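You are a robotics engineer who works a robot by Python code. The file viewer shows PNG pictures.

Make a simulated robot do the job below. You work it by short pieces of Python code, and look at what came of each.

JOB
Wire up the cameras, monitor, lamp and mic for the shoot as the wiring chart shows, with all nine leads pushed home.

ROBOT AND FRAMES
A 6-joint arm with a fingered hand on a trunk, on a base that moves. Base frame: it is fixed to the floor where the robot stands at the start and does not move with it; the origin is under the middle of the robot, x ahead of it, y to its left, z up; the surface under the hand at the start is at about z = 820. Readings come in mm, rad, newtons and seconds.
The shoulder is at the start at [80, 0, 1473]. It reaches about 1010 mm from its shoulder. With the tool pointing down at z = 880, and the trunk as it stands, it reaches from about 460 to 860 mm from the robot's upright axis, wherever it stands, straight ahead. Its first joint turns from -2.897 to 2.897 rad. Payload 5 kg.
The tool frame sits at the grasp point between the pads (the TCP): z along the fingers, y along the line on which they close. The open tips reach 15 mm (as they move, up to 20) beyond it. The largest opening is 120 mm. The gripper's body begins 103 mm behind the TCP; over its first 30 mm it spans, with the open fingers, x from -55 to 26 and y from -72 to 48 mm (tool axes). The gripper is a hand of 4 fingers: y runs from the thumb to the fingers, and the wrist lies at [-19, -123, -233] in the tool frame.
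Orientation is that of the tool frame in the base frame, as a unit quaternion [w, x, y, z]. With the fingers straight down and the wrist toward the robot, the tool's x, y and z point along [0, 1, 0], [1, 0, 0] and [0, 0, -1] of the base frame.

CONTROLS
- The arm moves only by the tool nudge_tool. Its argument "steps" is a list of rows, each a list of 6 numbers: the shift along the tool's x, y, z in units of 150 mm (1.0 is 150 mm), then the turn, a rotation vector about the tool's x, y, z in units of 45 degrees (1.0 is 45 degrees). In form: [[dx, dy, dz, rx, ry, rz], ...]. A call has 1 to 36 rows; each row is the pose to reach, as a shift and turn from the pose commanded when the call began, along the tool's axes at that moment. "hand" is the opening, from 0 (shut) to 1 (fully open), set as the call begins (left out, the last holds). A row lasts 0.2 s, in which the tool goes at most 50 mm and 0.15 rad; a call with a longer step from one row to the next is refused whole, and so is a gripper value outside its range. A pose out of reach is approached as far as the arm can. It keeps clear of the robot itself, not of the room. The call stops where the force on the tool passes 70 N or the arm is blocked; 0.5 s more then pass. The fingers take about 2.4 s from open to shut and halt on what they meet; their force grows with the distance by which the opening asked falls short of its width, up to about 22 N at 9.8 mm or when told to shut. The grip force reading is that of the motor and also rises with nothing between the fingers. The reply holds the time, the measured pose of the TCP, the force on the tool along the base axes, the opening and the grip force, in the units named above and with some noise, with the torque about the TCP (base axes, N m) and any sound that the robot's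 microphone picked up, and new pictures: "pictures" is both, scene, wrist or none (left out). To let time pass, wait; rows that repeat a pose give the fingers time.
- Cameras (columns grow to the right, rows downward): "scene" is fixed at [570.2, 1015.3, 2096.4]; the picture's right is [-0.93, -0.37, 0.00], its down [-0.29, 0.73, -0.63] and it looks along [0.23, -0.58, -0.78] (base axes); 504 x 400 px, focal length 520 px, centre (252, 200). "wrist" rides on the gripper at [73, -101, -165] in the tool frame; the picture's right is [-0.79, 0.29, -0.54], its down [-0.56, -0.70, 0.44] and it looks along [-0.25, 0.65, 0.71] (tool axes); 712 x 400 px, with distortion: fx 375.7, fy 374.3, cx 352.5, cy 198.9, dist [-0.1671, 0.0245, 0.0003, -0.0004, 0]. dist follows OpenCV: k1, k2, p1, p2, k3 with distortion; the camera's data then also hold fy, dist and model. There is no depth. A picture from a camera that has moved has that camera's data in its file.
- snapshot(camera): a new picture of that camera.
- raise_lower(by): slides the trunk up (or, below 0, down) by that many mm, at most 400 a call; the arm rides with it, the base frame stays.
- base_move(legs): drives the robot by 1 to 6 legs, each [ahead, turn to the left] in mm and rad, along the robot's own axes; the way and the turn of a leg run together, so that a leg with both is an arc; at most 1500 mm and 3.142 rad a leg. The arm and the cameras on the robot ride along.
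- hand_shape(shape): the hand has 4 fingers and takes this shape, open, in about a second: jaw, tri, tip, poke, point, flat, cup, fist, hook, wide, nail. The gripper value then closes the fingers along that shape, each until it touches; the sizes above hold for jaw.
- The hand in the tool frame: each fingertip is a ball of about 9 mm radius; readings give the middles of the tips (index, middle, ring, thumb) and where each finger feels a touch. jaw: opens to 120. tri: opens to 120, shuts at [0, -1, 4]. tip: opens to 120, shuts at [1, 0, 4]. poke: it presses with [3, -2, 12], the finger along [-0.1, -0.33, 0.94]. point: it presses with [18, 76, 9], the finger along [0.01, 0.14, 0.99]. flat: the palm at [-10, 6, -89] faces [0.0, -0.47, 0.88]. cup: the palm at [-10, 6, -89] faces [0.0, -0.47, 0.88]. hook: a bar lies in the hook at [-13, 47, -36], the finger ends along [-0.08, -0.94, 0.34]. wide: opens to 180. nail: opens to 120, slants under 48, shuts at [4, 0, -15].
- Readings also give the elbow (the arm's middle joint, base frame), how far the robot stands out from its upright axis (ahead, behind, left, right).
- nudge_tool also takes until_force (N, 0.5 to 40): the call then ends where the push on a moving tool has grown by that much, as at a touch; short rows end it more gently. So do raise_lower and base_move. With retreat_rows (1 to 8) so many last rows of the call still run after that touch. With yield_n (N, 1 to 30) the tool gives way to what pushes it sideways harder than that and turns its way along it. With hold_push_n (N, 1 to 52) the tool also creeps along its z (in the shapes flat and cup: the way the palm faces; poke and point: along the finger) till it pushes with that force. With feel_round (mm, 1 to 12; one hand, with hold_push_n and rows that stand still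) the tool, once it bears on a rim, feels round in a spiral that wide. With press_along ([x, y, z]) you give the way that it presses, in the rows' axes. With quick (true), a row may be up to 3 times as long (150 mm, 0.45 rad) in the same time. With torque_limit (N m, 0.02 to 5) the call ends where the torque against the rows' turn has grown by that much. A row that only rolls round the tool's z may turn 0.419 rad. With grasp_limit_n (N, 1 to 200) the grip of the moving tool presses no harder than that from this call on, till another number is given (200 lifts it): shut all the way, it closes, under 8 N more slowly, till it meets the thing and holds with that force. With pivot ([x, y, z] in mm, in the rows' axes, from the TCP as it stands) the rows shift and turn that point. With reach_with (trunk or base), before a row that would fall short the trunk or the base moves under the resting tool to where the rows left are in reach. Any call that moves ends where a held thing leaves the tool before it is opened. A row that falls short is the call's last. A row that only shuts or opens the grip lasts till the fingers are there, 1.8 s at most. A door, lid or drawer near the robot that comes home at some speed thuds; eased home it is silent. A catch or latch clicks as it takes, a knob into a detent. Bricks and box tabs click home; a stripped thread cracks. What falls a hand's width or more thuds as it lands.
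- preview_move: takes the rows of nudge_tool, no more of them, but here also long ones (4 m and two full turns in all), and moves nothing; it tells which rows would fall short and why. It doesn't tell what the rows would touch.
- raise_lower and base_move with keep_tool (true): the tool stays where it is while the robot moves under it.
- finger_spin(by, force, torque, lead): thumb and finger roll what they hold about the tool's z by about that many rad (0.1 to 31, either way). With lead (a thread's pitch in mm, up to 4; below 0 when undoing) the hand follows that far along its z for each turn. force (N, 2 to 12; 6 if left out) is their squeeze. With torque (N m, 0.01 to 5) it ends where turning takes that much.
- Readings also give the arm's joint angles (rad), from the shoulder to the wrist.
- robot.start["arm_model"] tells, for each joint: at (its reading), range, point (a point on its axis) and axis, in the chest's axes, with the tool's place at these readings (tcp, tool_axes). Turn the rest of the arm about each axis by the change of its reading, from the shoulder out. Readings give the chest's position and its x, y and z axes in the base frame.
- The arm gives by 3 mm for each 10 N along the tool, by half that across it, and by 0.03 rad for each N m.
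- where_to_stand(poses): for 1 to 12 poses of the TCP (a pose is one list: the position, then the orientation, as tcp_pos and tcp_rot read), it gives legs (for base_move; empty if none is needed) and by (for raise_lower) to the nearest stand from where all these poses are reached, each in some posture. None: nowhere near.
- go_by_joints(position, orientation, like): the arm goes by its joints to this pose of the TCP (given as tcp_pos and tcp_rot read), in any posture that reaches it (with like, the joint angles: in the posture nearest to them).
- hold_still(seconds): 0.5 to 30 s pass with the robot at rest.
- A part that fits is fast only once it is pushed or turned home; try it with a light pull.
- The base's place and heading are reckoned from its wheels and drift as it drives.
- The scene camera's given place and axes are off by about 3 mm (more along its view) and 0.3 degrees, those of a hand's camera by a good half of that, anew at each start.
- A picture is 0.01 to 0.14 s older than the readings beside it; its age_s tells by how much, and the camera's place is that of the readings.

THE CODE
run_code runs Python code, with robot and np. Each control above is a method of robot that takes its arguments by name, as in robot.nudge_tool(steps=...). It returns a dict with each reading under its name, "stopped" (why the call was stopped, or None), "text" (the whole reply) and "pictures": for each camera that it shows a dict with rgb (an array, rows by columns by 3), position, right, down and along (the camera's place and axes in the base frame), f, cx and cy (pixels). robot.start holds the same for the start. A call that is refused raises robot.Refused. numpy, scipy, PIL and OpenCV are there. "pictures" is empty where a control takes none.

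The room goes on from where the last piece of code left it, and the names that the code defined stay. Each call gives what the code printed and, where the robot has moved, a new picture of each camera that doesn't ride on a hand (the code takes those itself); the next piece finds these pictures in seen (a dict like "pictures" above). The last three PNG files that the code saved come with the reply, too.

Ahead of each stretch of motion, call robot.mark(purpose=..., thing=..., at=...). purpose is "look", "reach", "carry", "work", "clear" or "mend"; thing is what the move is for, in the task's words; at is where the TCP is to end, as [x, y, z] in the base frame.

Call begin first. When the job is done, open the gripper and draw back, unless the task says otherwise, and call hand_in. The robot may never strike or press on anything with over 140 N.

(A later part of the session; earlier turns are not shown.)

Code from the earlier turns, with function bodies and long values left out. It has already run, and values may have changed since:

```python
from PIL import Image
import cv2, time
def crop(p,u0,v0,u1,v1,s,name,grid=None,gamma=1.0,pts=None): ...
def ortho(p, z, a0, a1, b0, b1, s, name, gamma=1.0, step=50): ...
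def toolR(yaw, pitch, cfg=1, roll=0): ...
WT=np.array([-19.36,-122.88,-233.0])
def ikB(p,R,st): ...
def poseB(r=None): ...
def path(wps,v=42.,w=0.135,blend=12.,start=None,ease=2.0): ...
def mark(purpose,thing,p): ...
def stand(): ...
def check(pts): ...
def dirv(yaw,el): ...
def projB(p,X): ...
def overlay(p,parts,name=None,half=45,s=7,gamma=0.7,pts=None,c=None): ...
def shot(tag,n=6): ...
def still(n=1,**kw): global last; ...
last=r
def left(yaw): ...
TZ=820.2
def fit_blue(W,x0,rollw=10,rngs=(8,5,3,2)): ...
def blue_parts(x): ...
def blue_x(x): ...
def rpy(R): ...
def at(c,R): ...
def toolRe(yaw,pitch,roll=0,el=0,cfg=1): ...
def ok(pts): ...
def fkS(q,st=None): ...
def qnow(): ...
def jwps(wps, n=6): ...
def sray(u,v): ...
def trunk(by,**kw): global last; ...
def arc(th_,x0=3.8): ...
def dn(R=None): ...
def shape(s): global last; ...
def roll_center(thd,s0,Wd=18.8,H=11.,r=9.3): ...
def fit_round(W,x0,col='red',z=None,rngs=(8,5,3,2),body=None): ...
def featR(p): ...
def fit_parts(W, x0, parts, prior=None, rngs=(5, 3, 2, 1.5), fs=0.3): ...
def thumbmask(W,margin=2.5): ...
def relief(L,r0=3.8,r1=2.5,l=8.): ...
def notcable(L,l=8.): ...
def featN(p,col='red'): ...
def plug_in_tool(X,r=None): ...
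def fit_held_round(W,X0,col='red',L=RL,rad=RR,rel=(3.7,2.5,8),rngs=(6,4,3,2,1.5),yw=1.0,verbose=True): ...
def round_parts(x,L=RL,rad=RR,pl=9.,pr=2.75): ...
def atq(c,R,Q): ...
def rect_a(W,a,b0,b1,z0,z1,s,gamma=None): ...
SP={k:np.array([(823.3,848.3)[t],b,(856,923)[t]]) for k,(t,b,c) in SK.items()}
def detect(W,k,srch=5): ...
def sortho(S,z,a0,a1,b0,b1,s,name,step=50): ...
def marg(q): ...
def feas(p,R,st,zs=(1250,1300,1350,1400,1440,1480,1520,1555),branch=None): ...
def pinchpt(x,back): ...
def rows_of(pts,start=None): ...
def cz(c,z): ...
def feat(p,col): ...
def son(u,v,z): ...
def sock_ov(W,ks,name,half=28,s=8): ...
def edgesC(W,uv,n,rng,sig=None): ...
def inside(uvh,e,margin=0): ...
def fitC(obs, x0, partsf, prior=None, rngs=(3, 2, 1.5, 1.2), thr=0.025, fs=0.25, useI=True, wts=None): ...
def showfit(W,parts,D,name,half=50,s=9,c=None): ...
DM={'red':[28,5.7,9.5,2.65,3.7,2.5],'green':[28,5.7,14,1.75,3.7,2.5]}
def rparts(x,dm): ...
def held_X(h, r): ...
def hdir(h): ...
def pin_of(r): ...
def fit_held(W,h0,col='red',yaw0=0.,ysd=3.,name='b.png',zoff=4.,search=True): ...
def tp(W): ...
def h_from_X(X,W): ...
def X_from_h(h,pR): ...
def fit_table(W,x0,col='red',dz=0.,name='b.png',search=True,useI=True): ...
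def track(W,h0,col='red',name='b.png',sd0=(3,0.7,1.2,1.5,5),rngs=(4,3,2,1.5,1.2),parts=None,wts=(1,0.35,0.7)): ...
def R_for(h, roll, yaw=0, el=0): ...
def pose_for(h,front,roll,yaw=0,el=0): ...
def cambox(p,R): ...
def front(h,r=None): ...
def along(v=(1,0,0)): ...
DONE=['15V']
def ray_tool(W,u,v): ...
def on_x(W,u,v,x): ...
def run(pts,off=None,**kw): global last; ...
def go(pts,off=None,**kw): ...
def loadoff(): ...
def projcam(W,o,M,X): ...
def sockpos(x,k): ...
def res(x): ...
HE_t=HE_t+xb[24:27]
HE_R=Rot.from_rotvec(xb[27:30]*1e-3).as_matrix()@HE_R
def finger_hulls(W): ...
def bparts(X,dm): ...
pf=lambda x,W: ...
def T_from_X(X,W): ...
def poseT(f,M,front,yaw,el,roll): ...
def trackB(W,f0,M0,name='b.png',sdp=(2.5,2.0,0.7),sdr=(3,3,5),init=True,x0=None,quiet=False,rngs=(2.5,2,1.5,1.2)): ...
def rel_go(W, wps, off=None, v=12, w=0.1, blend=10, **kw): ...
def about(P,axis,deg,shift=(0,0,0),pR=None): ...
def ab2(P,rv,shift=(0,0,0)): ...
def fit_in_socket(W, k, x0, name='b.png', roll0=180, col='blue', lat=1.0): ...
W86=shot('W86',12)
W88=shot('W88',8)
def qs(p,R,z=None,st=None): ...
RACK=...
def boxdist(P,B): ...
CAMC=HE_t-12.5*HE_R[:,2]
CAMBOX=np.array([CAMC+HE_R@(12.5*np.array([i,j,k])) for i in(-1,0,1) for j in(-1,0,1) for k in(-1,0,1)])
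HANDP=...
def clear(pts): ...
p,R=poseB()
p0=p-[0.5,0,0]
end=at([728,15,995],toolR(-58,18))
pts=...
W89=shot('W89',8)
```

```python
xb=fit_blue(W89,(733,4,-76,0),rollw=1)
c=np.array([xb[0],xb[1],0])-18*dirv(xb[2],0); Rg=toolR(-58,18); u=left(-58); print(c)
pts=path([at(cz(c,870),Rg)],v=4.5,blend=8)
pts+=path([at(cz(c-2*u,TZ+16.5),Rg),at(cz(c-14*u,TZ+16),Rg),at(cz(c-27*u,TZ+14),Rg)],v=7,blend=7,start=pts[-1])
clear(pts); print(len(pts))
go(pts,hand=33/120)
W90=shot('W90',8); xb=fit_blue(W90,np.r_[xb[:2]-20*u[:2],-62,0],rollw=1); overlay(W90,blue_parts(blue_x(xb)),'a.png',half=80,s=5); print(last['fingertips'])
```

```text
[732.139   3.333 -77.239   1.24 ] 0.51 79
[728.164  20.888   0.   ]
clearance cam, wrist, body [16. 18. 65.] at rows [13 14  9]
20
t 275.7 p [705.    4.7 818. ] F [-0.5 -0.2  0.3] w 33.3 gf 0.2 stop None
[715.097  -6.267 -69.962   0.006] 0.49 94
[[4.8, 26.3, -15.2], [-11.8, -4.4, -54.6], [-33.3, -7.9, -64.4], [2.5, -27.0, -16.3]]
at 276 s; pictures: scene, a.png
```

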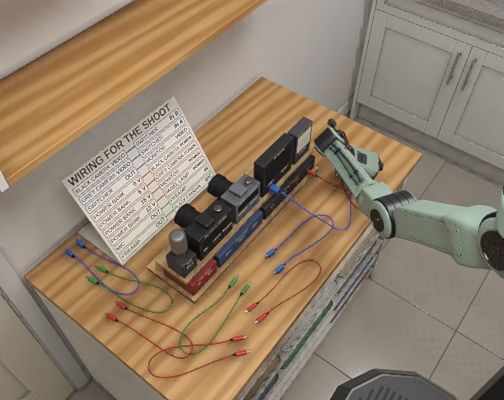

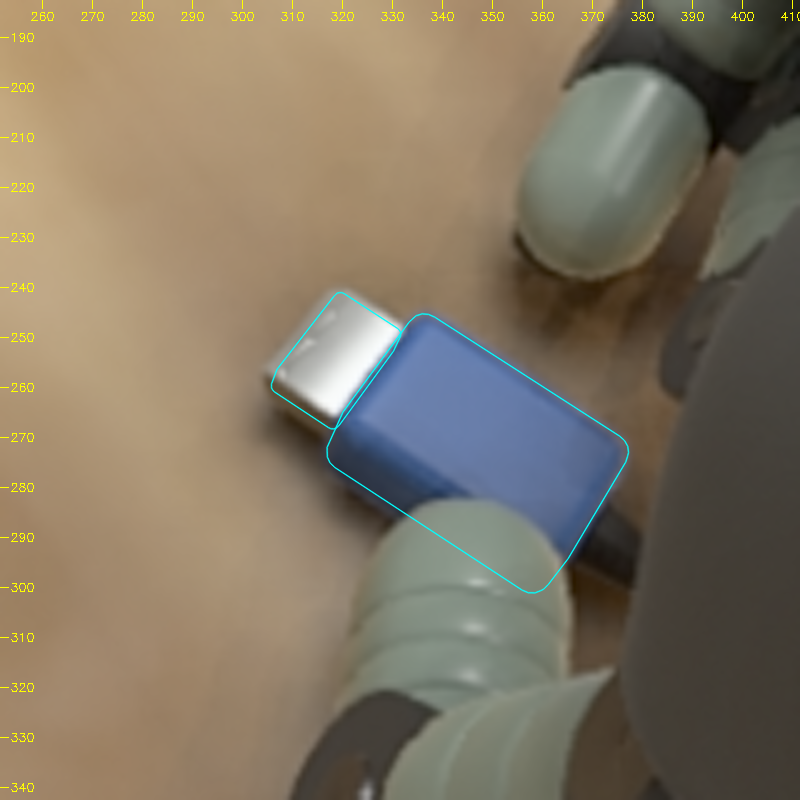

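```python
def fit_flat(W,x0,name='b.png',dz=0.,roll=0):
    try: xx=fit_blue(W,np.r_[x0[:3],roll],rollw=1)
    except Exception: xx=np.r_[x0[:3],roll]
    hz=5.5 if roll==0 else 9.3
    pf=lambda x,W:bparts([x[0],x[1],TZ+hz+dz+x[4],x[2],x[5],x[3]],DM['blue'])
    x,e,D,sd=fitC([W],np.r_[xx,0,0],pf,prior=lambda x:np.r_[(x[3]-roll)/1.5,x[4]/0.3,x[5]/0.7],wts=(1,.6,.3),useI=False); showfit(W,pf(x,W),D,name,s=9)
    X=np.array([x[0],x[1],TZ+hz+dz+x[4],x[2],x[5],x[3]]); print('flat',X.round(1),round(e,2)); return X
Xf=fit_flat(W90,xb,name=None)
c=Xf[:3]-19*dirv(Xf[3],0); Rg=toolR(-67,18)
pts=path([at(cz(c,TZ+13.5),Rg),at(cz(c,TZ+6),Rg)],v=4,w=0.07,blend=5); clear(pts)
go(pts,until_force=3)
p,R=poseB(); print((p+R@pin_of(last)).round(1),c)
still(2,hand=0,grasp_limit_n=5,hold_push_n=3,press_along=dn()); print(last['fingertips'])
W91=shot('W91',8); Xf=fit_flat(W91,Xf[[0,1,3]]); f0,M0=T_from_X(Xf,W91); print([(M0.T@(np.array(last['fingertips'][i])-f0)).round(1) for i in(0,3)])
```

```text
[715.088  -6.272 -69.992   0.005] 0.49 94
flat [715.2  -5.8 825.8 -71.6  -0.1  -0.8] 0.24
clearance cam, wrist, body [41. 13. 80.] at rows [0 4 4]
t 277.2 p [708.3   9.8 815.1] F [-0.6 -0.6  1.1] w 33.5 gf 0.1 stop stopped in row 5: the force on the tool changed by as much as was asked; the commanded pose now lies on the row's line, as far along as the tool got
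   | touch: [-, -, -, [-3.4, -28.8, -6.6]]
   | stopped in row 5: the force on the tool changed by as much as was asked; the commanded pose now lies on the row's line, as far along as the tool got
[707.2  10.7 831.5] [709.18   12.197 825.778]
t 279.7 p [708.8  10.  813.4] F [-1.3  1.2  4.3] w 15.1 gf 5.0 stop None
   | mean force: [0.02, 0.69, 3.43]
   | touch: [[4.9, 7.8, -14.3], -, -, [1.3, -13.2, -14.0]]
[[5.7, 15.2, -14.7], [-10.9, -2.5, -66.0], [-32.7, -6.2, -73.2], [2.4, -19.0, -16.8]]
[716.356  -4.78  -66.754  -0.449] 0.48 69
flat [716.   -4.8 825.7 -70.6   0.   -0.6] 0.25
[array([-14.6, -17. ,   3.3]), array([-20.4,  16.9,   4.5])]
at 280 s; pictures: scene, b.png
```

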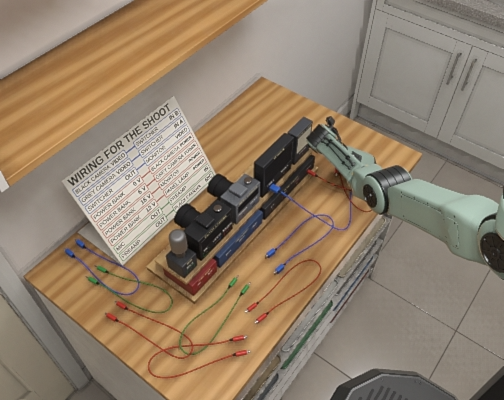

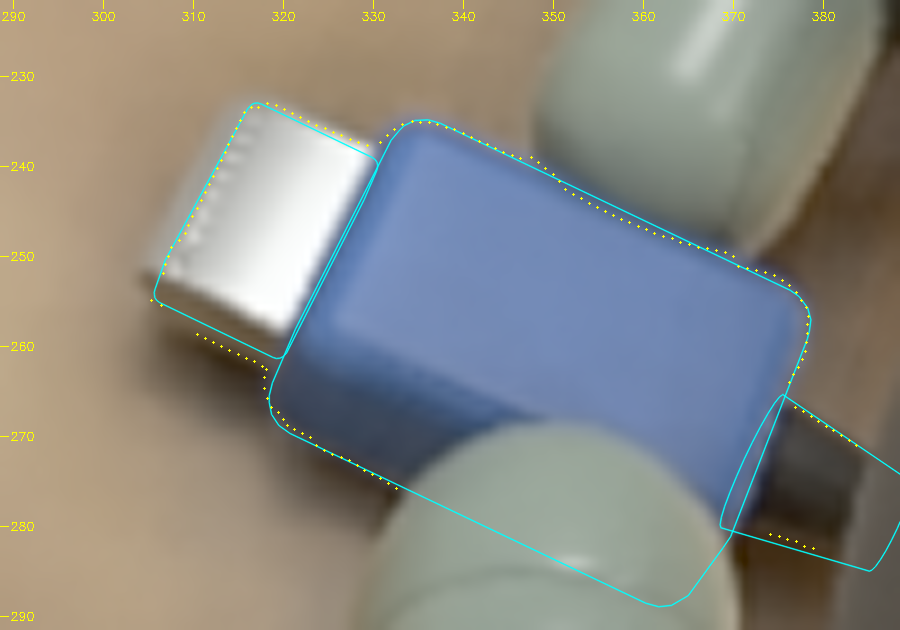

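```python
DM['blue']=[27.3,18.8,11.2,2.2,9.5,13.6,4.7]
mark('carry','blue lead plug to switcher OUT',SP['SW_OUT']-[18,0,10])
p,R=poseB()
go([(p+[0,0,z],R) for z in(5,11,18,25,30)],hand=0,grasp_limit_n=12)
W92=shot('W92',8); f1,M1=trackB(W92,f0,M0,sdp=(2.5,0.7,1.5),sdr=(3,6,3)); print(last['fingertips'])
```

```text
t 281.1 p [707.7  10.  842.2] F [ 0.2 -1.1 -0.9] w 13.3 gf 5.0 stop None
   | touch: [[4.6, 8.1, -14.0], -, -, [2.3, -10.3, -17.0]]
change [ 0.5 -0.4 -2.  -0.2  0.3  0.6] sd [0.2 0.4 0.7 1.2 1.6 1. ] res 0.19 | pinch in plug [-18.3  -0.    5.6] | bench [714.9  -5.3 852.4] [-70.   -0.3  -0.9]
[[4.9, 14.2, -14.3], [-11.4, -3.1, -67.3], [-32.8, -4.7, -77.4], [2.4, -19.0, -16.8]]
at 281 s; pictures: scene, b.png
```

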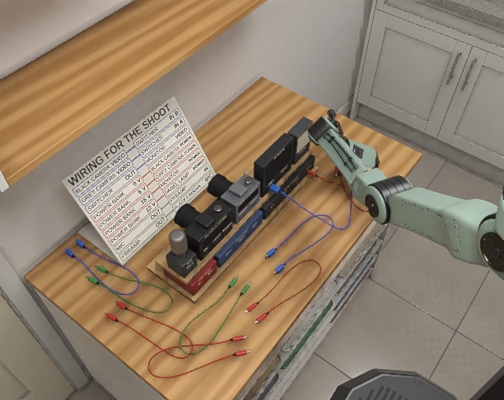

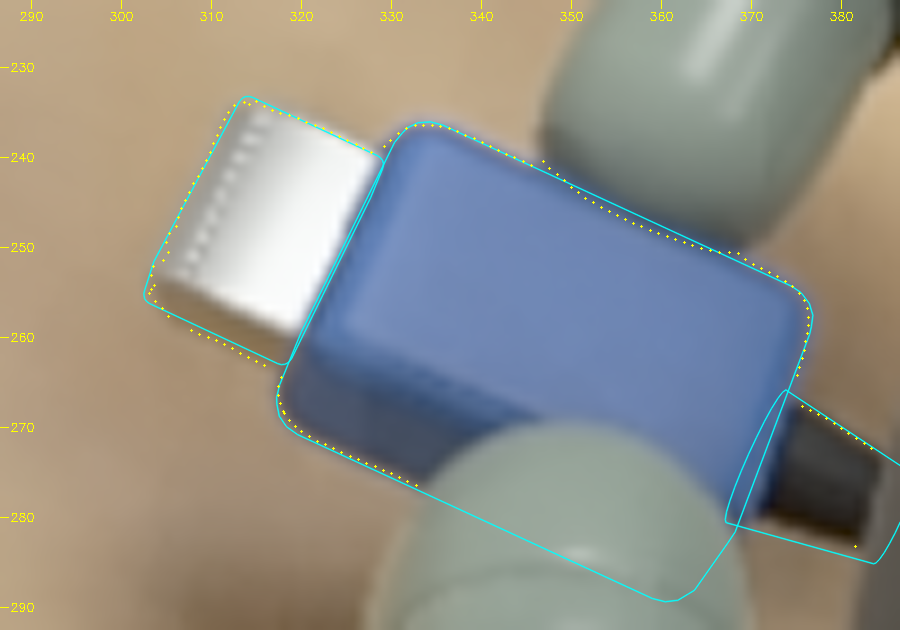

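```python
wps=[poseT(f1,M1,[700,30,915],-55,0,0),poseT(f1,M1,[695,230,950],-25,0,0),poseT(f1,M1,[725,400,925],0,0,0),poseT(f1,M1,SP['SW_OUT']-[45,0,-14],0,0,0)]
pts=path(wps,v=30,w=0.12,blend=18); clear(pts); check(pts); clear([poseT(f1,M1,SP['SW_OUT'],0,0,0)])
go(pts)
W93=shot('W93',10); f1,M1=trackB(W93,f1,M1,sdp=(2.5,0.7,1.5),sdr=(3,6,3)); print(last['fingertips']); crop(W93,0,0,712,400,2,'a.png',grid=50,gamma=0.7)
for k in('SW_OUT','IN_B','GC_VID','GC_PWR','5V'):
    d=detect(W93,k); print(k,None if d is None else (d['d'].round(1),round(d['score'],2),round(d['cos'],2)))
```

```text
clearance cam, wrist, body [43. 28. 83.] at rows [0 0 0]
n 19 qmin [-0.09  0.08  0.79 -0.73 -1.87  1.49] qmax [ 0.58  0.74  2.03 -0.66 -1.64  2.27] nan 0 maxstep 0.26
clearance cam, wrist, body [ 30. 104.  47.] at rows [0 0 0]
t 285.4 p [761.3 412.6 859.5] F [ 0.7 -0.  -0.8] w 13.3 gf 5.0 stop None
   | touch: [[4.1, 7.9, -14.0], -, -, [2.9, -10.7, -15.6]]
change [ 0.3 -0.7 -1.   0.2 -1.  -0.3] sd [0.2 0.4 0.6 1.1 1.4 0.8] res 0.15 | pinch in plug [-18.1   0.7   7.2] | bench [778.4 413.2 869.2] [-0.2  1.2  0.2]
[[5.2, 13.7, -15.6], [-11.2, -2.7, -68.9], [-32.8, -4.7, -77.4], [3.3, -18.5, -16.3]]
SW_OUT (array([0. , 0. , 1.4]), np.float64(0.84), np.float64(0.24))
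IN_B (array([ 0. , -0.3,  1.8]), np.float64(0.83), np.float64(0.26))
GC_VID (array([ 0. , -0.6,  0.4]), np.float64(0.84), np.float64(0.4))
GC_PWR (array([ 0. , -0.5,  0.7]), np.float64(0.76), np.float64(0.47))
5V None
at 285 s; pictures: scene, b.png, a.png
```

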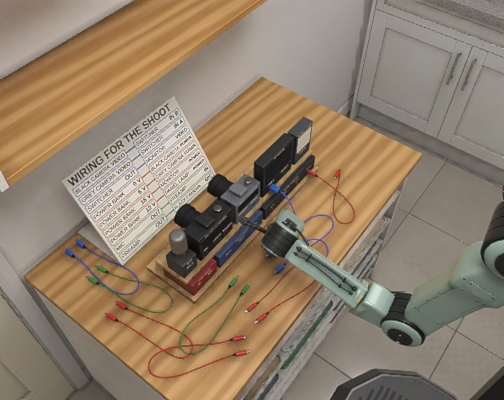

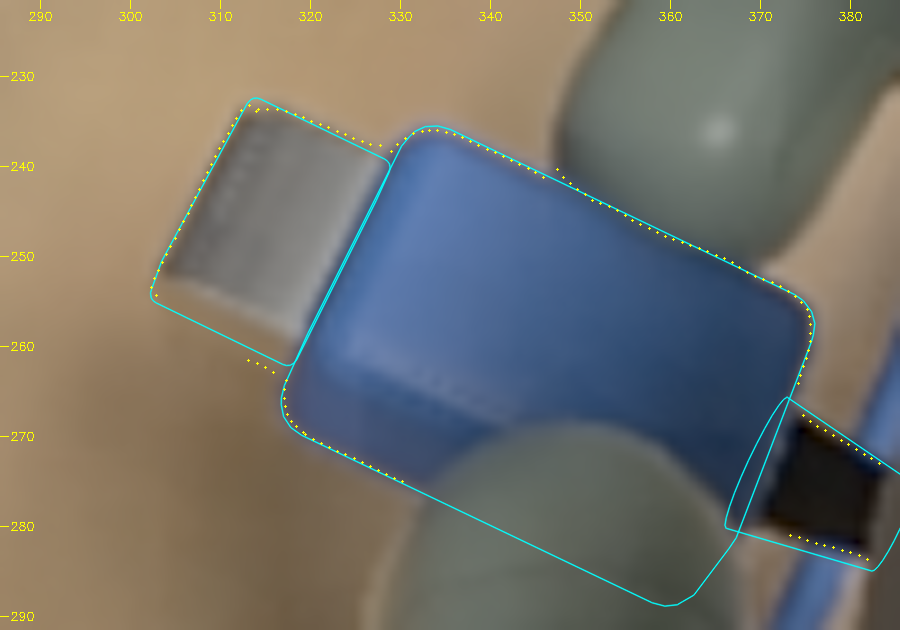

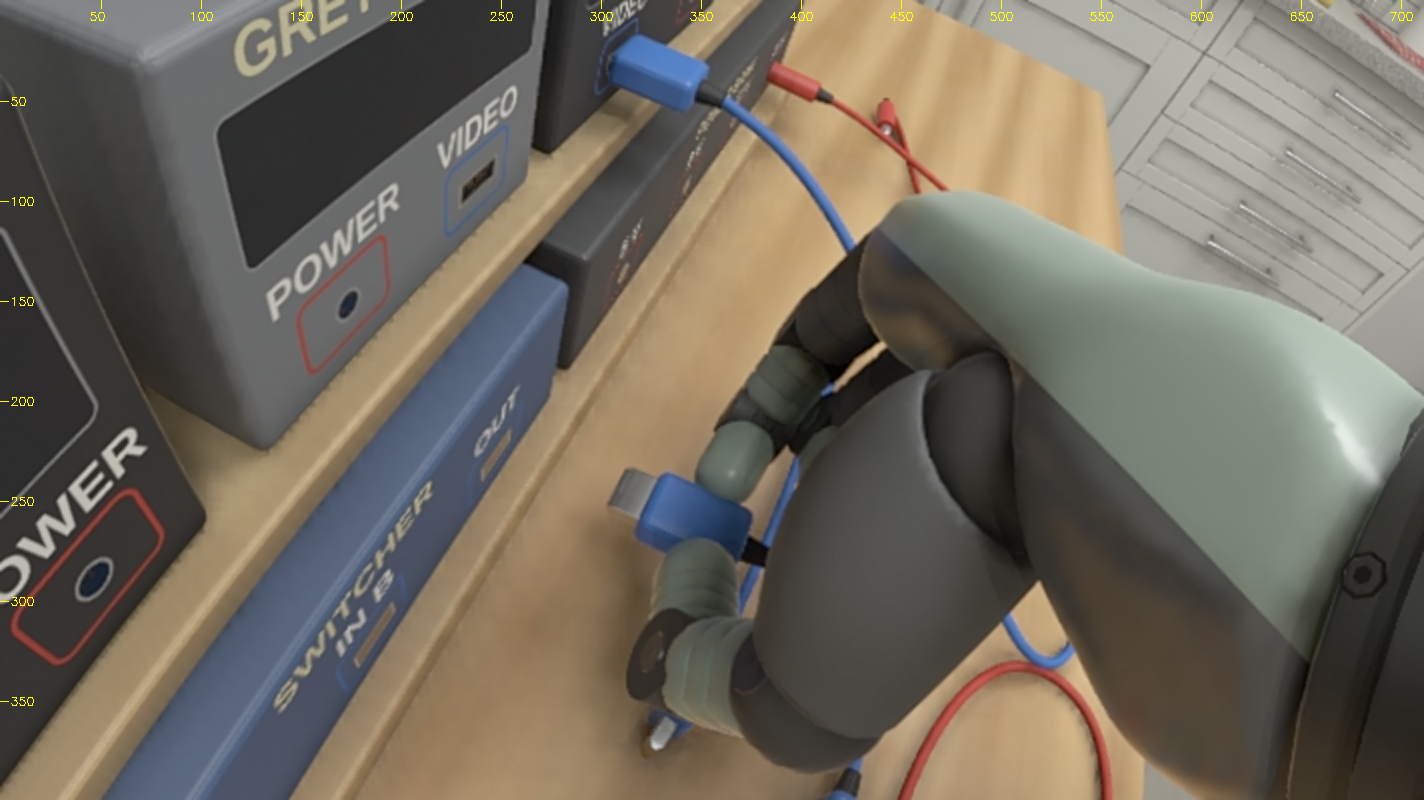

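```python
Xf=fit_flat(W91,Xf[[0,1,3]],name=None); f0,M0=T_from_X(Xf,W91)
f1,M1=trackB(W93,f0,M0,sdp=(2.5,0.35,0.9),sdr=(2,5,2),name=None)
sk=SP['SW_OUT']+[0,-0.2,0.5]
rel_go(W93,[poseT(f1,M1,sk-[25,0,-2],0,0,0),poseT(f1,M1,sk-[9.5+3,0,0],0,0,0)])
W94=shot('W94',10); f1,M1=trackB(W94,f0,M0,sdp=(2.5,0.35,0.9),sdr=(2,5,2)); print(sk)
for k in('GC_VID','GC_PWR'):
    d=detect(W94,k); print(k,None if d is None else (d['d'].round(1),round(d['score'],2),round(d['cos'],2)))
crop(W94,200,130,420,330,5,'a.png',gamma=0.6,grid=20,pts=projB(W94,np.array([sk+[0,7,0],sk-[0,7,0]])));
```

```text
[716.359  -4.776 -66.704  -0.383] 0.46 69
flat [716.1  -4.8 825.7 -70.4  -0.   -0.4] 0.19
change [ 0.7 -0.6 -2.2  0.2 -0.7  0. ] sd [0.1 0.4 0.6 0.8 1.  0.6] res 0.15 | pinch in plug [-18.1   0.2   6.4] | bench [778.4 413.7 870. ] [-0.4  1.2  0.6]
t 286.6 p [796.2 413.2 848.4] F [-0.1 -0.  -0.3] w 13.3 gf 5.5 stop None
   | touch: [[4.2, 7.0, -13.7], -, -, [3.4, -11.5, -16.7]]
change [ 1.1  1.  -0.4  0.1  0.8  0.6] sd [0.2 0.4 0.6 0.7 1.7 1.1] res 0.15 | pinch in plug [-18.5  -0.5   4.4] | bench [813.7 416.4 859.9] [ 0.8 -1.6 -0.3]
[823.537 413.341 857.173]
GC_VID (array([0. , 3.4, 2.5]), np.float64(0.44), np.float64(0.22))
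GC_PWR (array([0. , 2.7, 3. ]), np.float64(0.6), np.float64(0.28))
at 287 s; pictures: scene, b.png, a.png
```

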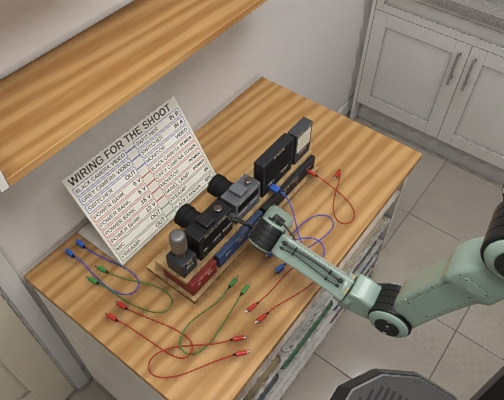

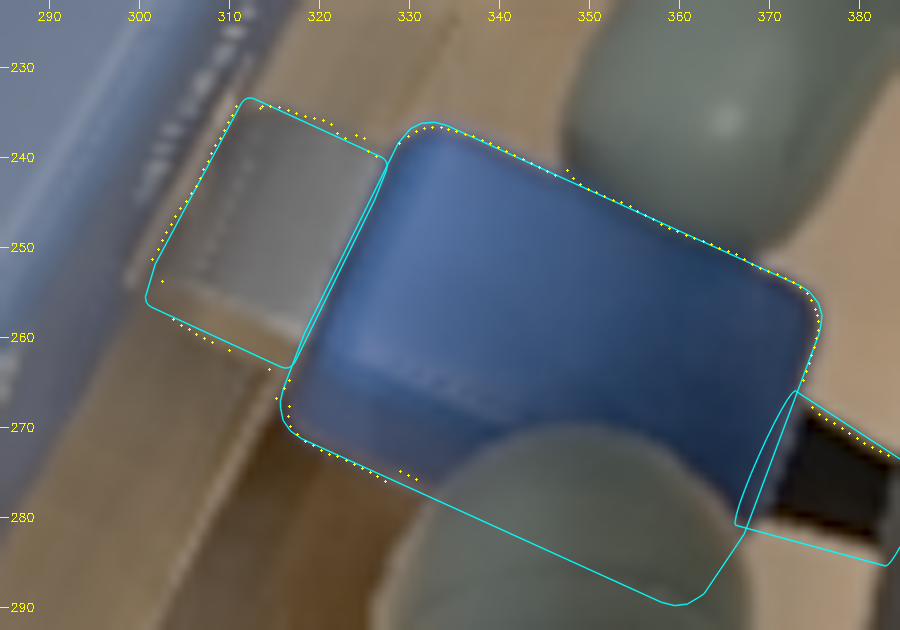

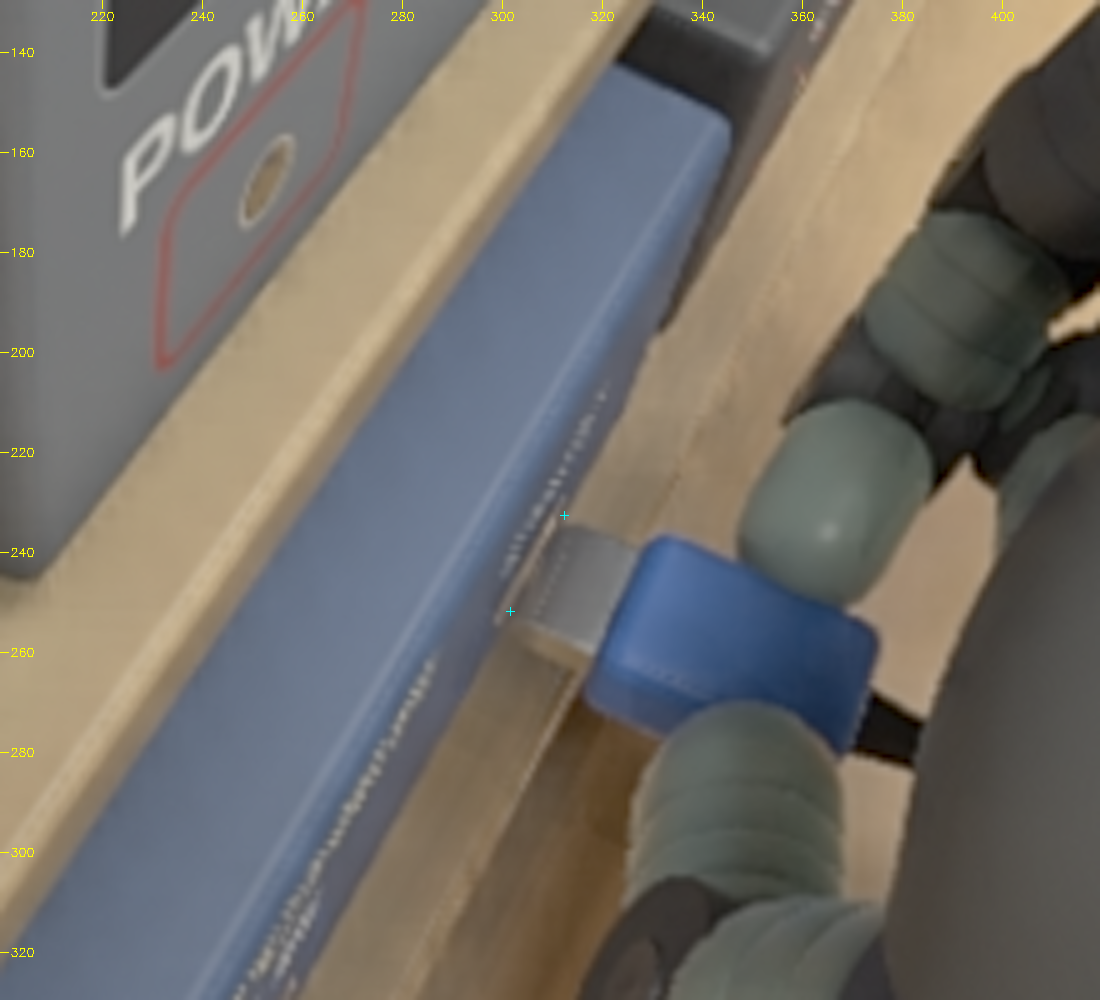

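```python
mark('work','blue lead plug into switcher OUT',poseT(f1,M1,SP['SW_OUT'],0,0,0)[0])
p,R=poseB()
pts=[(p+[s,-1,-1.2],R) for s in(0.5,2,4,6,8,10)]
go(pts,until_force=4)
W95=shot('W95',10); f2,M2=trackB(W95,f0,M0,sdp=(2.5,0.5,1.2),sdr=(3,7,3)); print(last['fingertips'])
```

```text
t 288.3 p [800.4 411.3 845.8] F [ 0.9 -0.8  0.1] w 12.0 gf 7.8 stop stopped in row 6: the force on the tool changed by as much as was asked; the commanded pose now lies on the row's line, as far along as the tool got
   | touch: [[4.3, 8.2, -11.7], -, -, [2.8, -11.4, -13.8]]
   | stopped in row 6: the force on the tool changed by as much as was asked; the commanded pose now lies on the row's line, as far along as the tool got
change [-0.5  0.  -1.3 -0.1  3.   2.4] sd [0.2 0.2 0.3 1.  2.5 1.5] res 0.16 | pinch in plug [-16.1  -0.6   5.1] | bench [816.2 413.9 855.7] [ 2.5 -3.7 -0.2]
[[5.6, 14.1, -14.1], [-11.2, -2.7, -68.9], [-32.8, -4.7, -77.4], [4.3, -18.5, -16.4]]
at 288 s; pictures: scene, b.png
```

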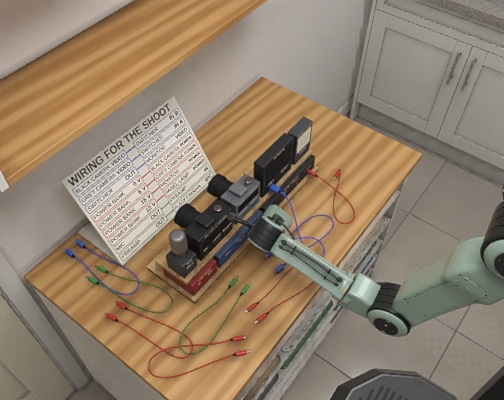

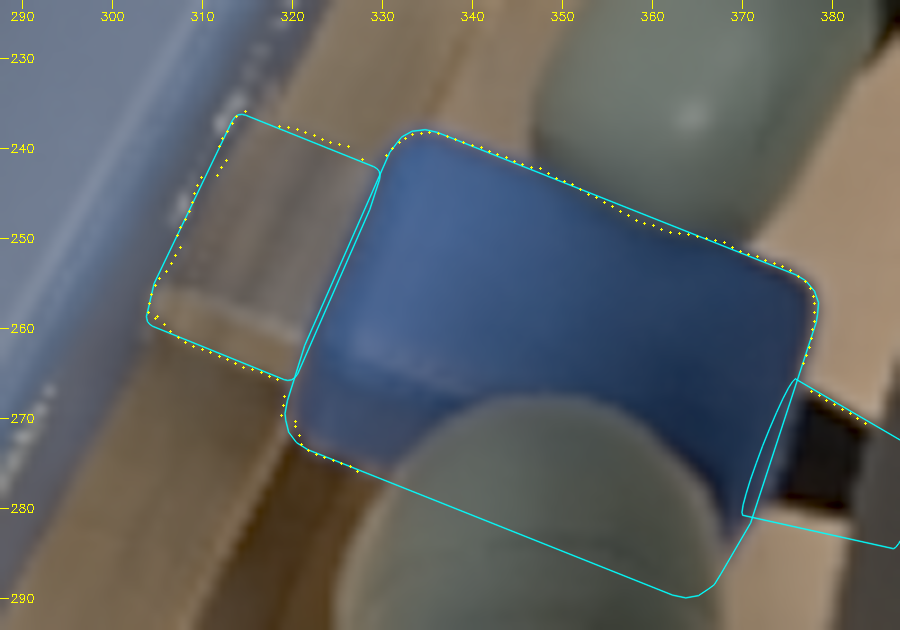

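```python
p,R=poseB(); tip=p+R@(f2+9.5*M2[:,0]); print(tip)
pts=[ab2(tip,[0,-2,-1],(-0.5,0,0.9)),ab2(tip,[0,-3,-1.5],(-0.3,-0.2,1.6))]+[ab2(tip,[0,-3,-1.5],(s,-0.2,1.6)) for s in(1.5,3,4.5,6,7.5)]
go(pts,until_force=3)
W96=shot('W96',10); f2,M2=trackB(W96,f2,M2,sdp=(2.5,0.5,1.2),sdr=(3,7,3)); print(last['fingertips'])
```

```text
[825.662 414.375 855.124]
t 289.7 p [801.1 413.2 846.5] F [-1.   0.5 -0.8] w 11.8 gf 7.2 stop stopped in row 4: the force on the tool changed by as much as was asked; the commanded pose now lies on the row's line, as far along as the tool got
   | touch: [[3.0, 8.7, -12.5], -, -, [3.0, -11.0, -14.5]]
   | stopped in row 4: the force on the tool changed by as much as was asked; the commanded pose now lies on the row's line, as far along as the tool got
change [ 0.6  0.   0.1 -0.4 -0.1  2.1] sd [0.3 0.2 0.3 1.4 2.1 1.3] res 0.12 | pinch in plug [-16.7  -0.6   5. ] | bench [817.  416.  857.3] [ 2.8 -0.6 -0.7]
[[5.6, 14.1, -14.1], [-11.2, -2.7, -68.9], [-32.8, -4.7, -77.4], [4.3, -18.5, -16.4]]
at 290 s; pictures: scene, b.png
```

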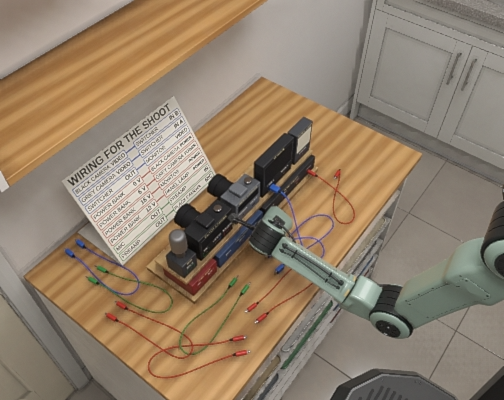

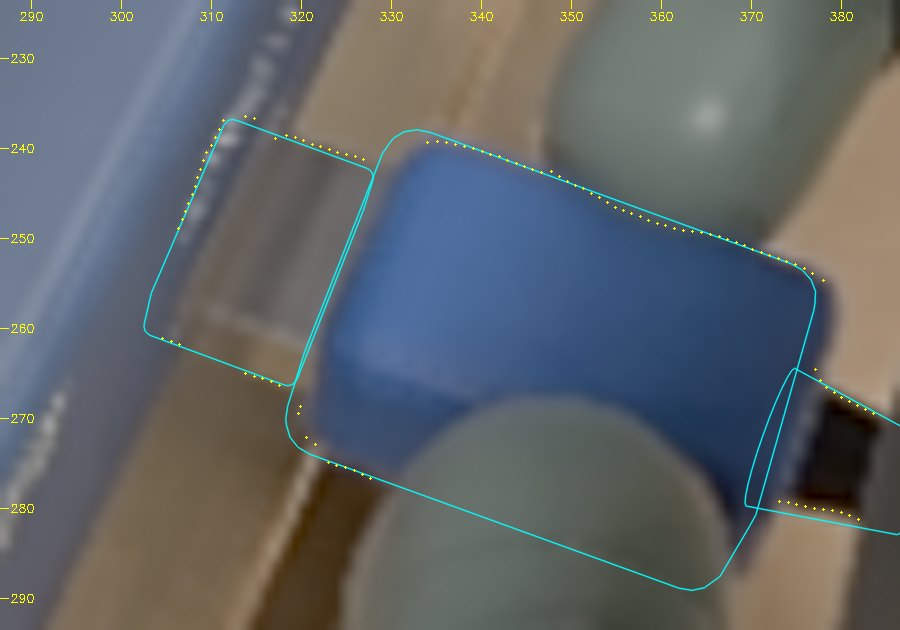

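```python
d=np.array([1,0,-0.1]); d/=np.linalg.norm(d)
still(3,hand=0,grasp_limit_n=14,hold_push_n=7,feel_round=2.5,press_along=along(d))
W97=shot('W97',10); Xs=fit_in_socket(W97,'SW_OUT',[[o,0,0,y,e,0] for y in(-5,0,5) for o in(4,8) for e in(-7,0)],roll0=0); print(last['fingertips'])
```

```text
t 307.0 p [805.2 411.  846.5] F [-1.4 -2.   0.2] w 12.2 gf 14.6 stop None
   | mean force: [-3.51, 0.48, 0.31]
   | touch: [[3.6, 8.1, -11.3], -, -, [3.3, -10.6, -13.7]]
   | the tool went since the first touch: [3.6, -1.6, 1.3]
out,db,dz,yaw,el,roll [ 6.7 -0.2 -1.8  1.1 -9.7  1. ] sd [0.1 0.5 0.8 1.2 1.9 2.9] 0.17
tips in plug [array([-13.3, -16.2,   4.3]), array([-16.1,  16.5,   4.6])]
[[5.5, 14.2, -14.9], [-11.2, -2.7, -68.9], [-33.7, -4.9, -78.2], [4.4, -18.5, -16.6]]
at 307 s; pictures: scene, b.png
```

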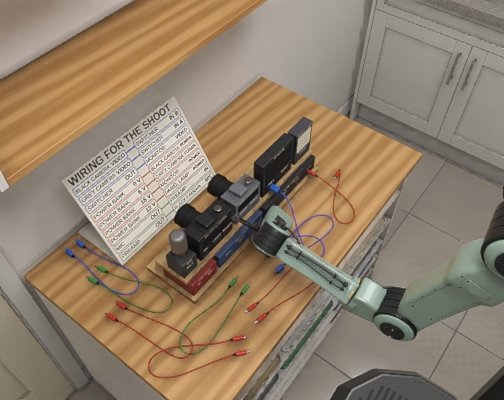

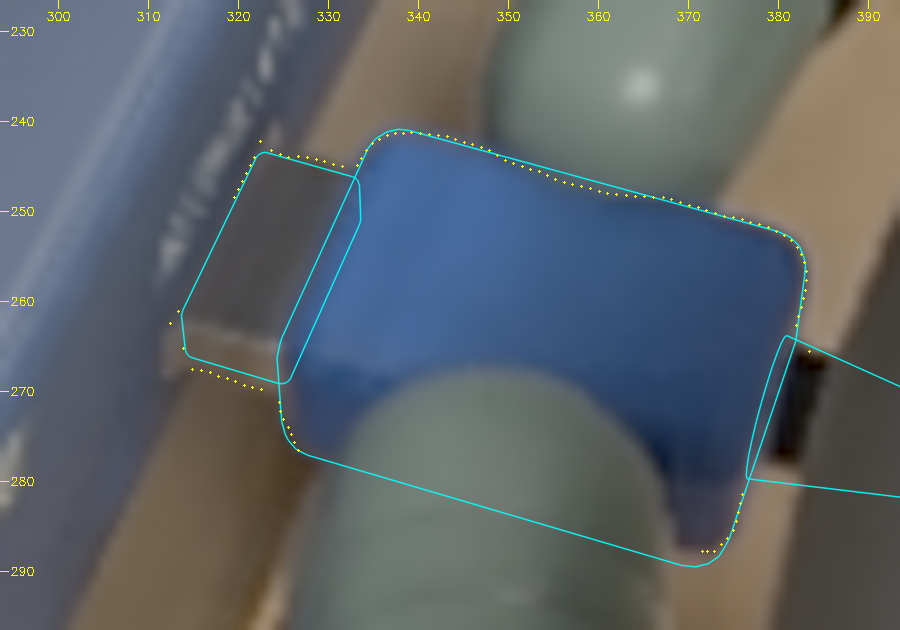

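```python
f2,M2=T_from_X(Xs,W97)
p,R=poseB(); tip=p+R@(f2+8*M2[:,0]); print(tip)
pts=[ab2(tip,[0,-a,-1*a/10],(0,-0.8*a/10,0)) for a in(3,6.5,10,10)]
go(pts)
W98=shot('W98',12); Xs=fit_in_socket(W98,'SW_OUT',[[o,0,0,y,e,0] for y in(-5,0,5) for o in(4,8) for e in(-7,0)],roll0=0); print(last['fingertips'])
crop(W98,290,220,400,300,10,'a.png',gamma=0.5,grid=10);
```

```text
[824.841 413.36  854.737]
t 308.3 p [806.3 410.  846.9] F [-1.3 -1.6  0.3] w 11.2 gf 11.9 stop None
   | touch: [[4.8, 7.9, -14.1], -, -, [2.9, -10.9, -16.4]]
out,db,dz,yaw,el,roll [ 7.8 -0.6  0.3  5.1  1.1 -0.1] sd [0.1 0.4 0.6 1.2 1.8 1.5] 0.1
tips in plug [array([-13.9, -15.6,   5. ]), array([-14.9,  18. ,   5.5])]
[[5.2, 14.4, -14.1], [-11.2, -2.7, -68.9], [-33.7, -4.9, -78.2], [3.0, -19.1, -16.2]]
at 308 s; pictures: scene, b.png, a.png
```

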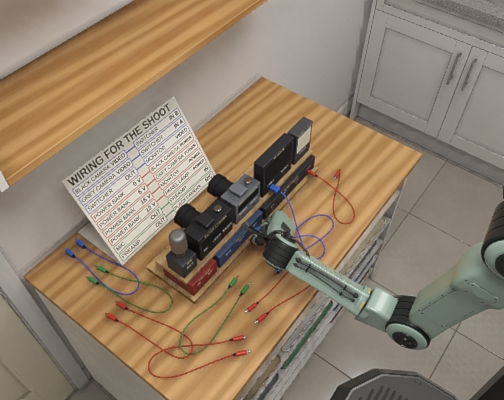

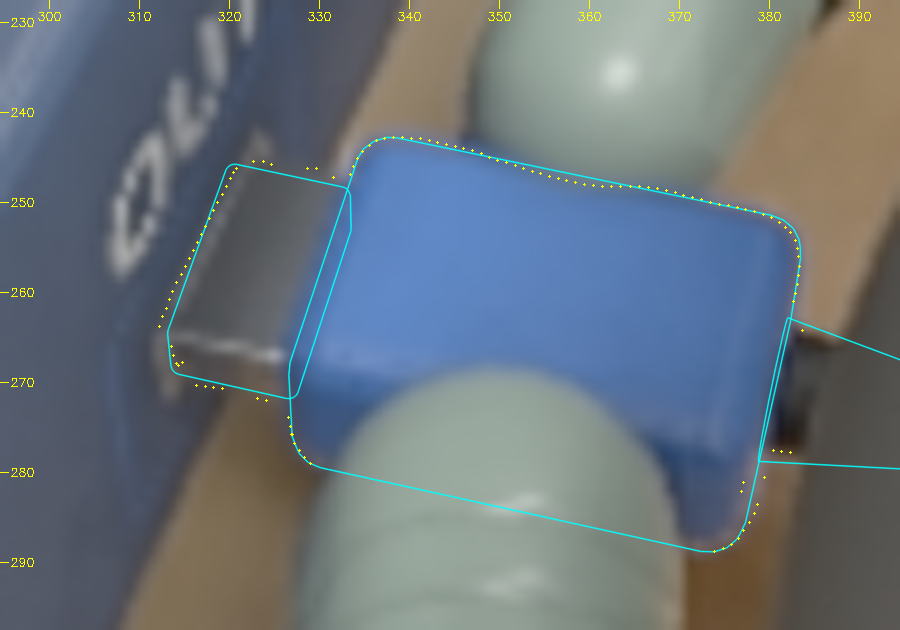

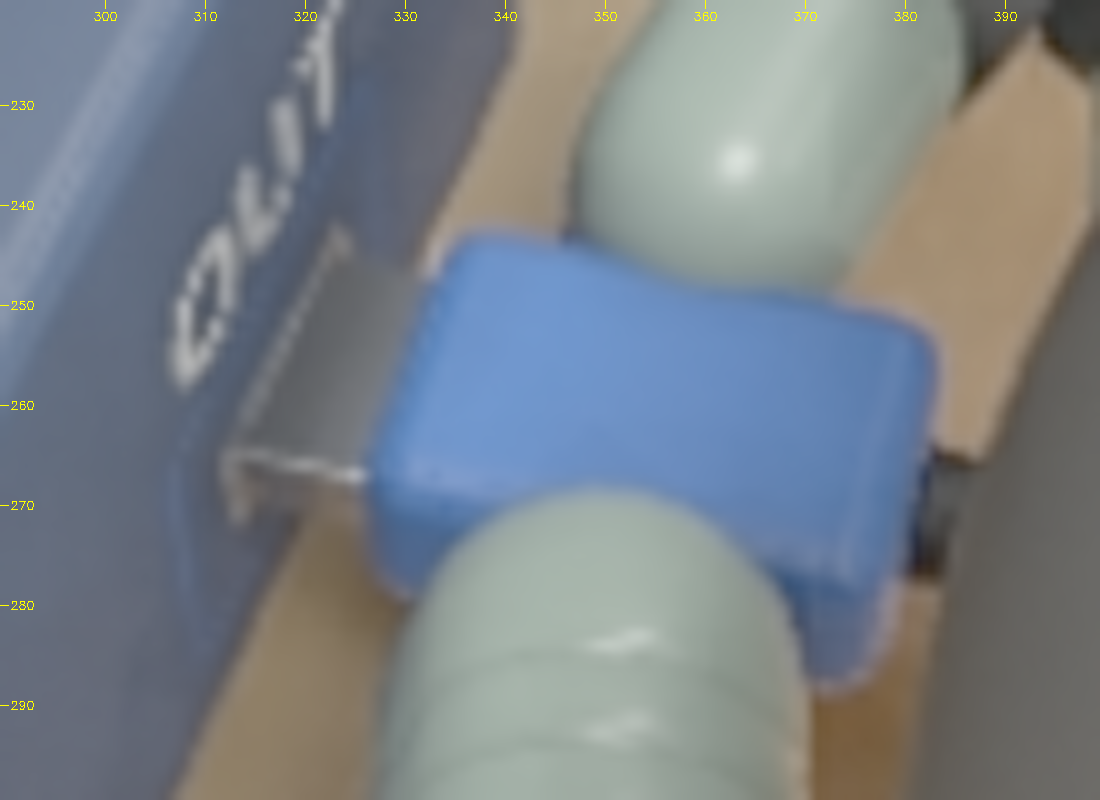

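```python
f2,M2=T_from_X(Xs,W98)
p,R=poseB(); tip=p+R@(f2+8.5*M2[:,0])
pts=[ab2(tip,[0,0,-a],(0,-0.12*a,0)) for a in(2.5,5,5,5,5,5)]
d=np.array([1,0,-0.2]); d/=np.linalg.norm(d)
go(pts,hold_push_n=11,press_along=along(d))
W99=shot('W99',12); Xs=fit_in_socket(W99,'SW_OUT',[[o,0,0,y,e,0] for y in(-5,0,5) for o in(1,4,8) for e in(-7,0)],roll0=0); print(last['fingertips'])
```

```text
t 309.6 p [810.8 410.  845.7] F [-8.9 -2.7  1.3] w 11.8 gf 14.4 stop None
   | mean force: [-8.52, 0.28, 0.77]
   | touch: [[0.5, 7.6, -9.9], -, -, [0.1, -11.3, -13.5]]
out,db,dz,yaw,el,roll [ 4.8 -0.1  1.3  6.1  7.2  0.3] sd [0.1 0.4 0.7 1.1 1.8 1.7] 0.1
tips in plug [array([-13.5, -15.6,   4.7]), array([-13. ,  17.1,   4.4])]
[[5.2, 14.4, -14.1], [-11.2, -2.7, -68.9], [-33.7, -4.9, -78.2], [1.3, -18.0, -16.7]]
at 310 s; pictures: scene, b.png
```

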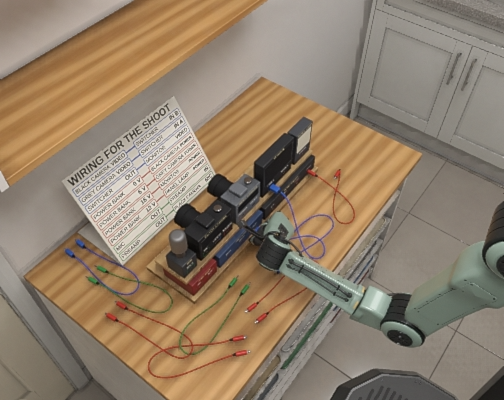

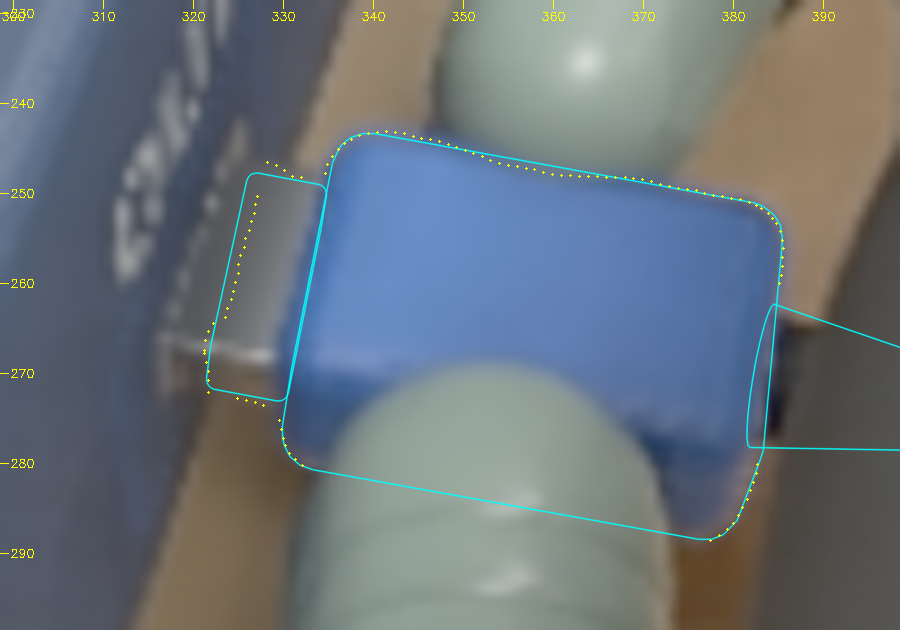

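```python
W99=shot('W99b',24)
def enh(W,u0,v0,u1,v1,s):
    im=W['f32'][v0:v1,u0:u1]; im=cv2.resize(im,None,fx=s,fy=s,interpolation=cv2.INTER_LANCZOS4); lo,hi=np.percentile(im,1),np.percentile(im,85)
    return (np.clip((im-lo)/(hi-lo),0,1)**0.8*255).astype(np.uint8)
Image.fromarray(np.hstack([enh(W98,302,235,337,280,14),enh(W99,305,235,340,280,14),enh(W86,272,252,307,297,14)])).save('a.png')
```

```text
at 310 s; pictures: a.png
```

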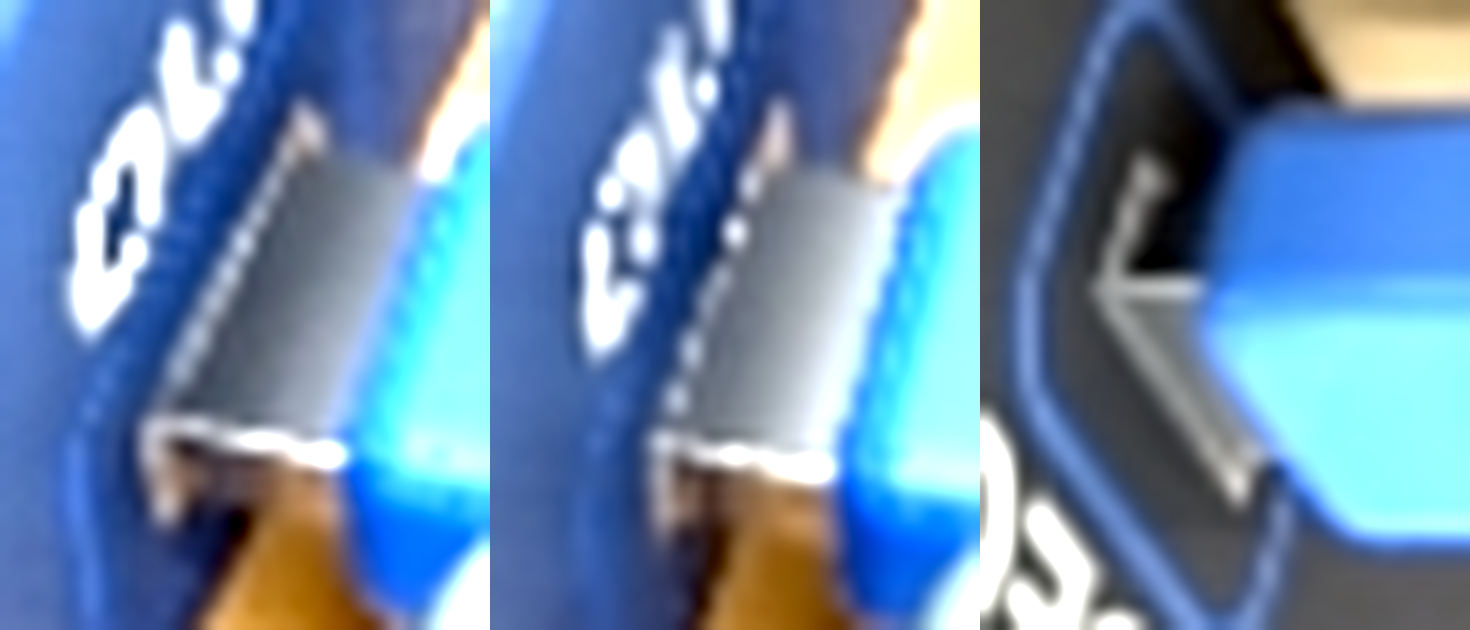

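```python
p,R=poseB(); tip=SP['SW_OUT']+[1,0,0]
pts=[ab2(tip,np.array([0,5,-5])*s,(0,-0.6*s,0)) for s in(0.5,1,1,1,1,1)]
d=np.array([1,0,-0.12]); d/=np.linalg.norm(d)
go(pts,hand=0,grasp_limit_n=20,hold_push_n=18,press_along=along(d))
W100=shot('W100',12); crop(W100,290,220,400,300,10,'a.png',gamma=0.5,grid=10); print(last['fingertips'])
```

```text
t 311.3 p [814.1 410.6 844.9] F [-14.8   0.5   1.2] w 11.0 gf 20.2 stop None
   | mean force: [-12.47, 3.35, 1.41]
   | touch: [[0.6, 7.9, -9.3], -, -, [-0.8, -9.9, -13.4]]
[[4.2, 15.0, -13.6], [-11.2, -2.7, -68.9], [-33.0, -5.2, -77.0], [0.6, -18.0, -16.5]]
at 311 s; pictures: scene, a.png
```

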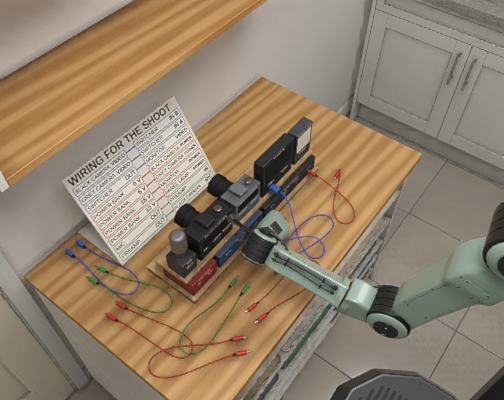

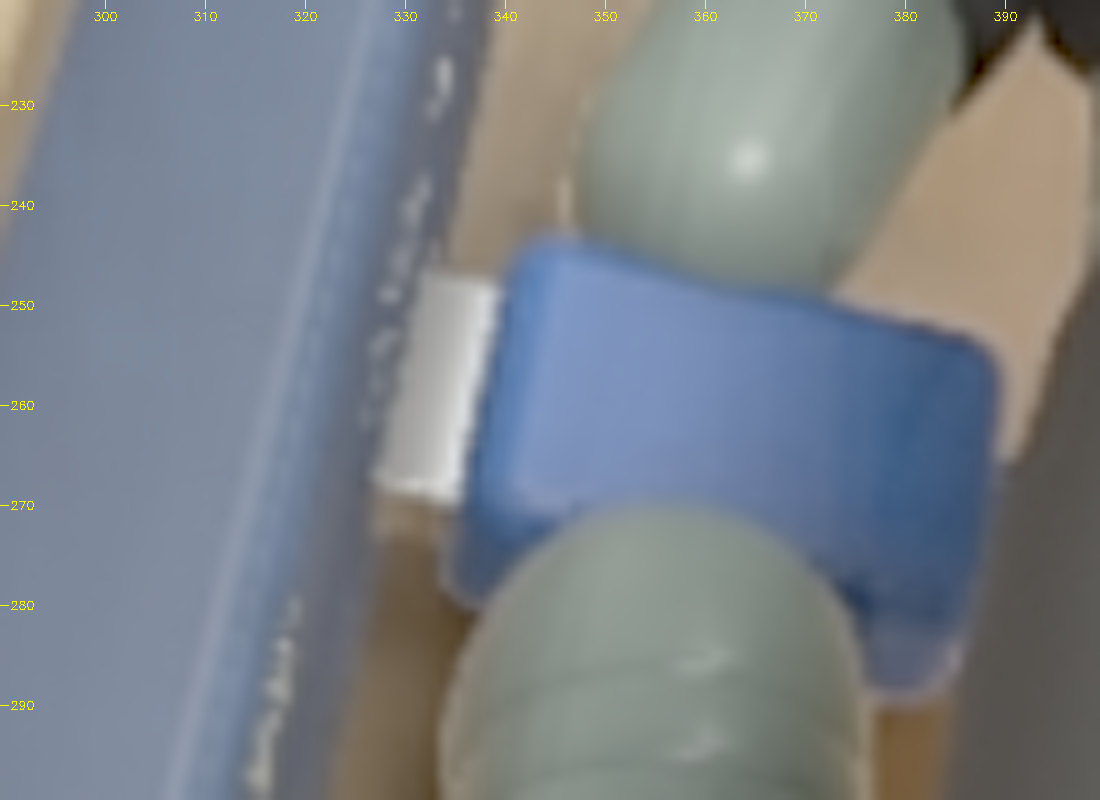

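```python
d=np.array([1,0,-0.1]); d/=np.linalg.norm(d)
still(5,hand=0,grasp_limit_n=22,hold_push_n=21,press_along=along(d))
W101=shot('W101',12); crop(W101,290,220,400,300,10,'a.png',gamma=0.5,grid=10); print(last['fingertips'])
```

```text
t 312.6 p [817.8 411.3 844.4] F [-17.    0.    1.6] w 11.7 gf 22.3 stop None
   | mean force: [-13.96, 3.61, 1.41]
   | touch: [[2.7, 9.6, -11.1], -, -, [1.3, -10.2, -12.9]]
   | heard: snap
[[4.8, 14.5, -14.0], [-11.2, -2.7, -68.9], [-33.0, -5.2, -77.0], [-0.8, -17.6, -18.4]]
at 313 s; pictures: scene, a.png
```

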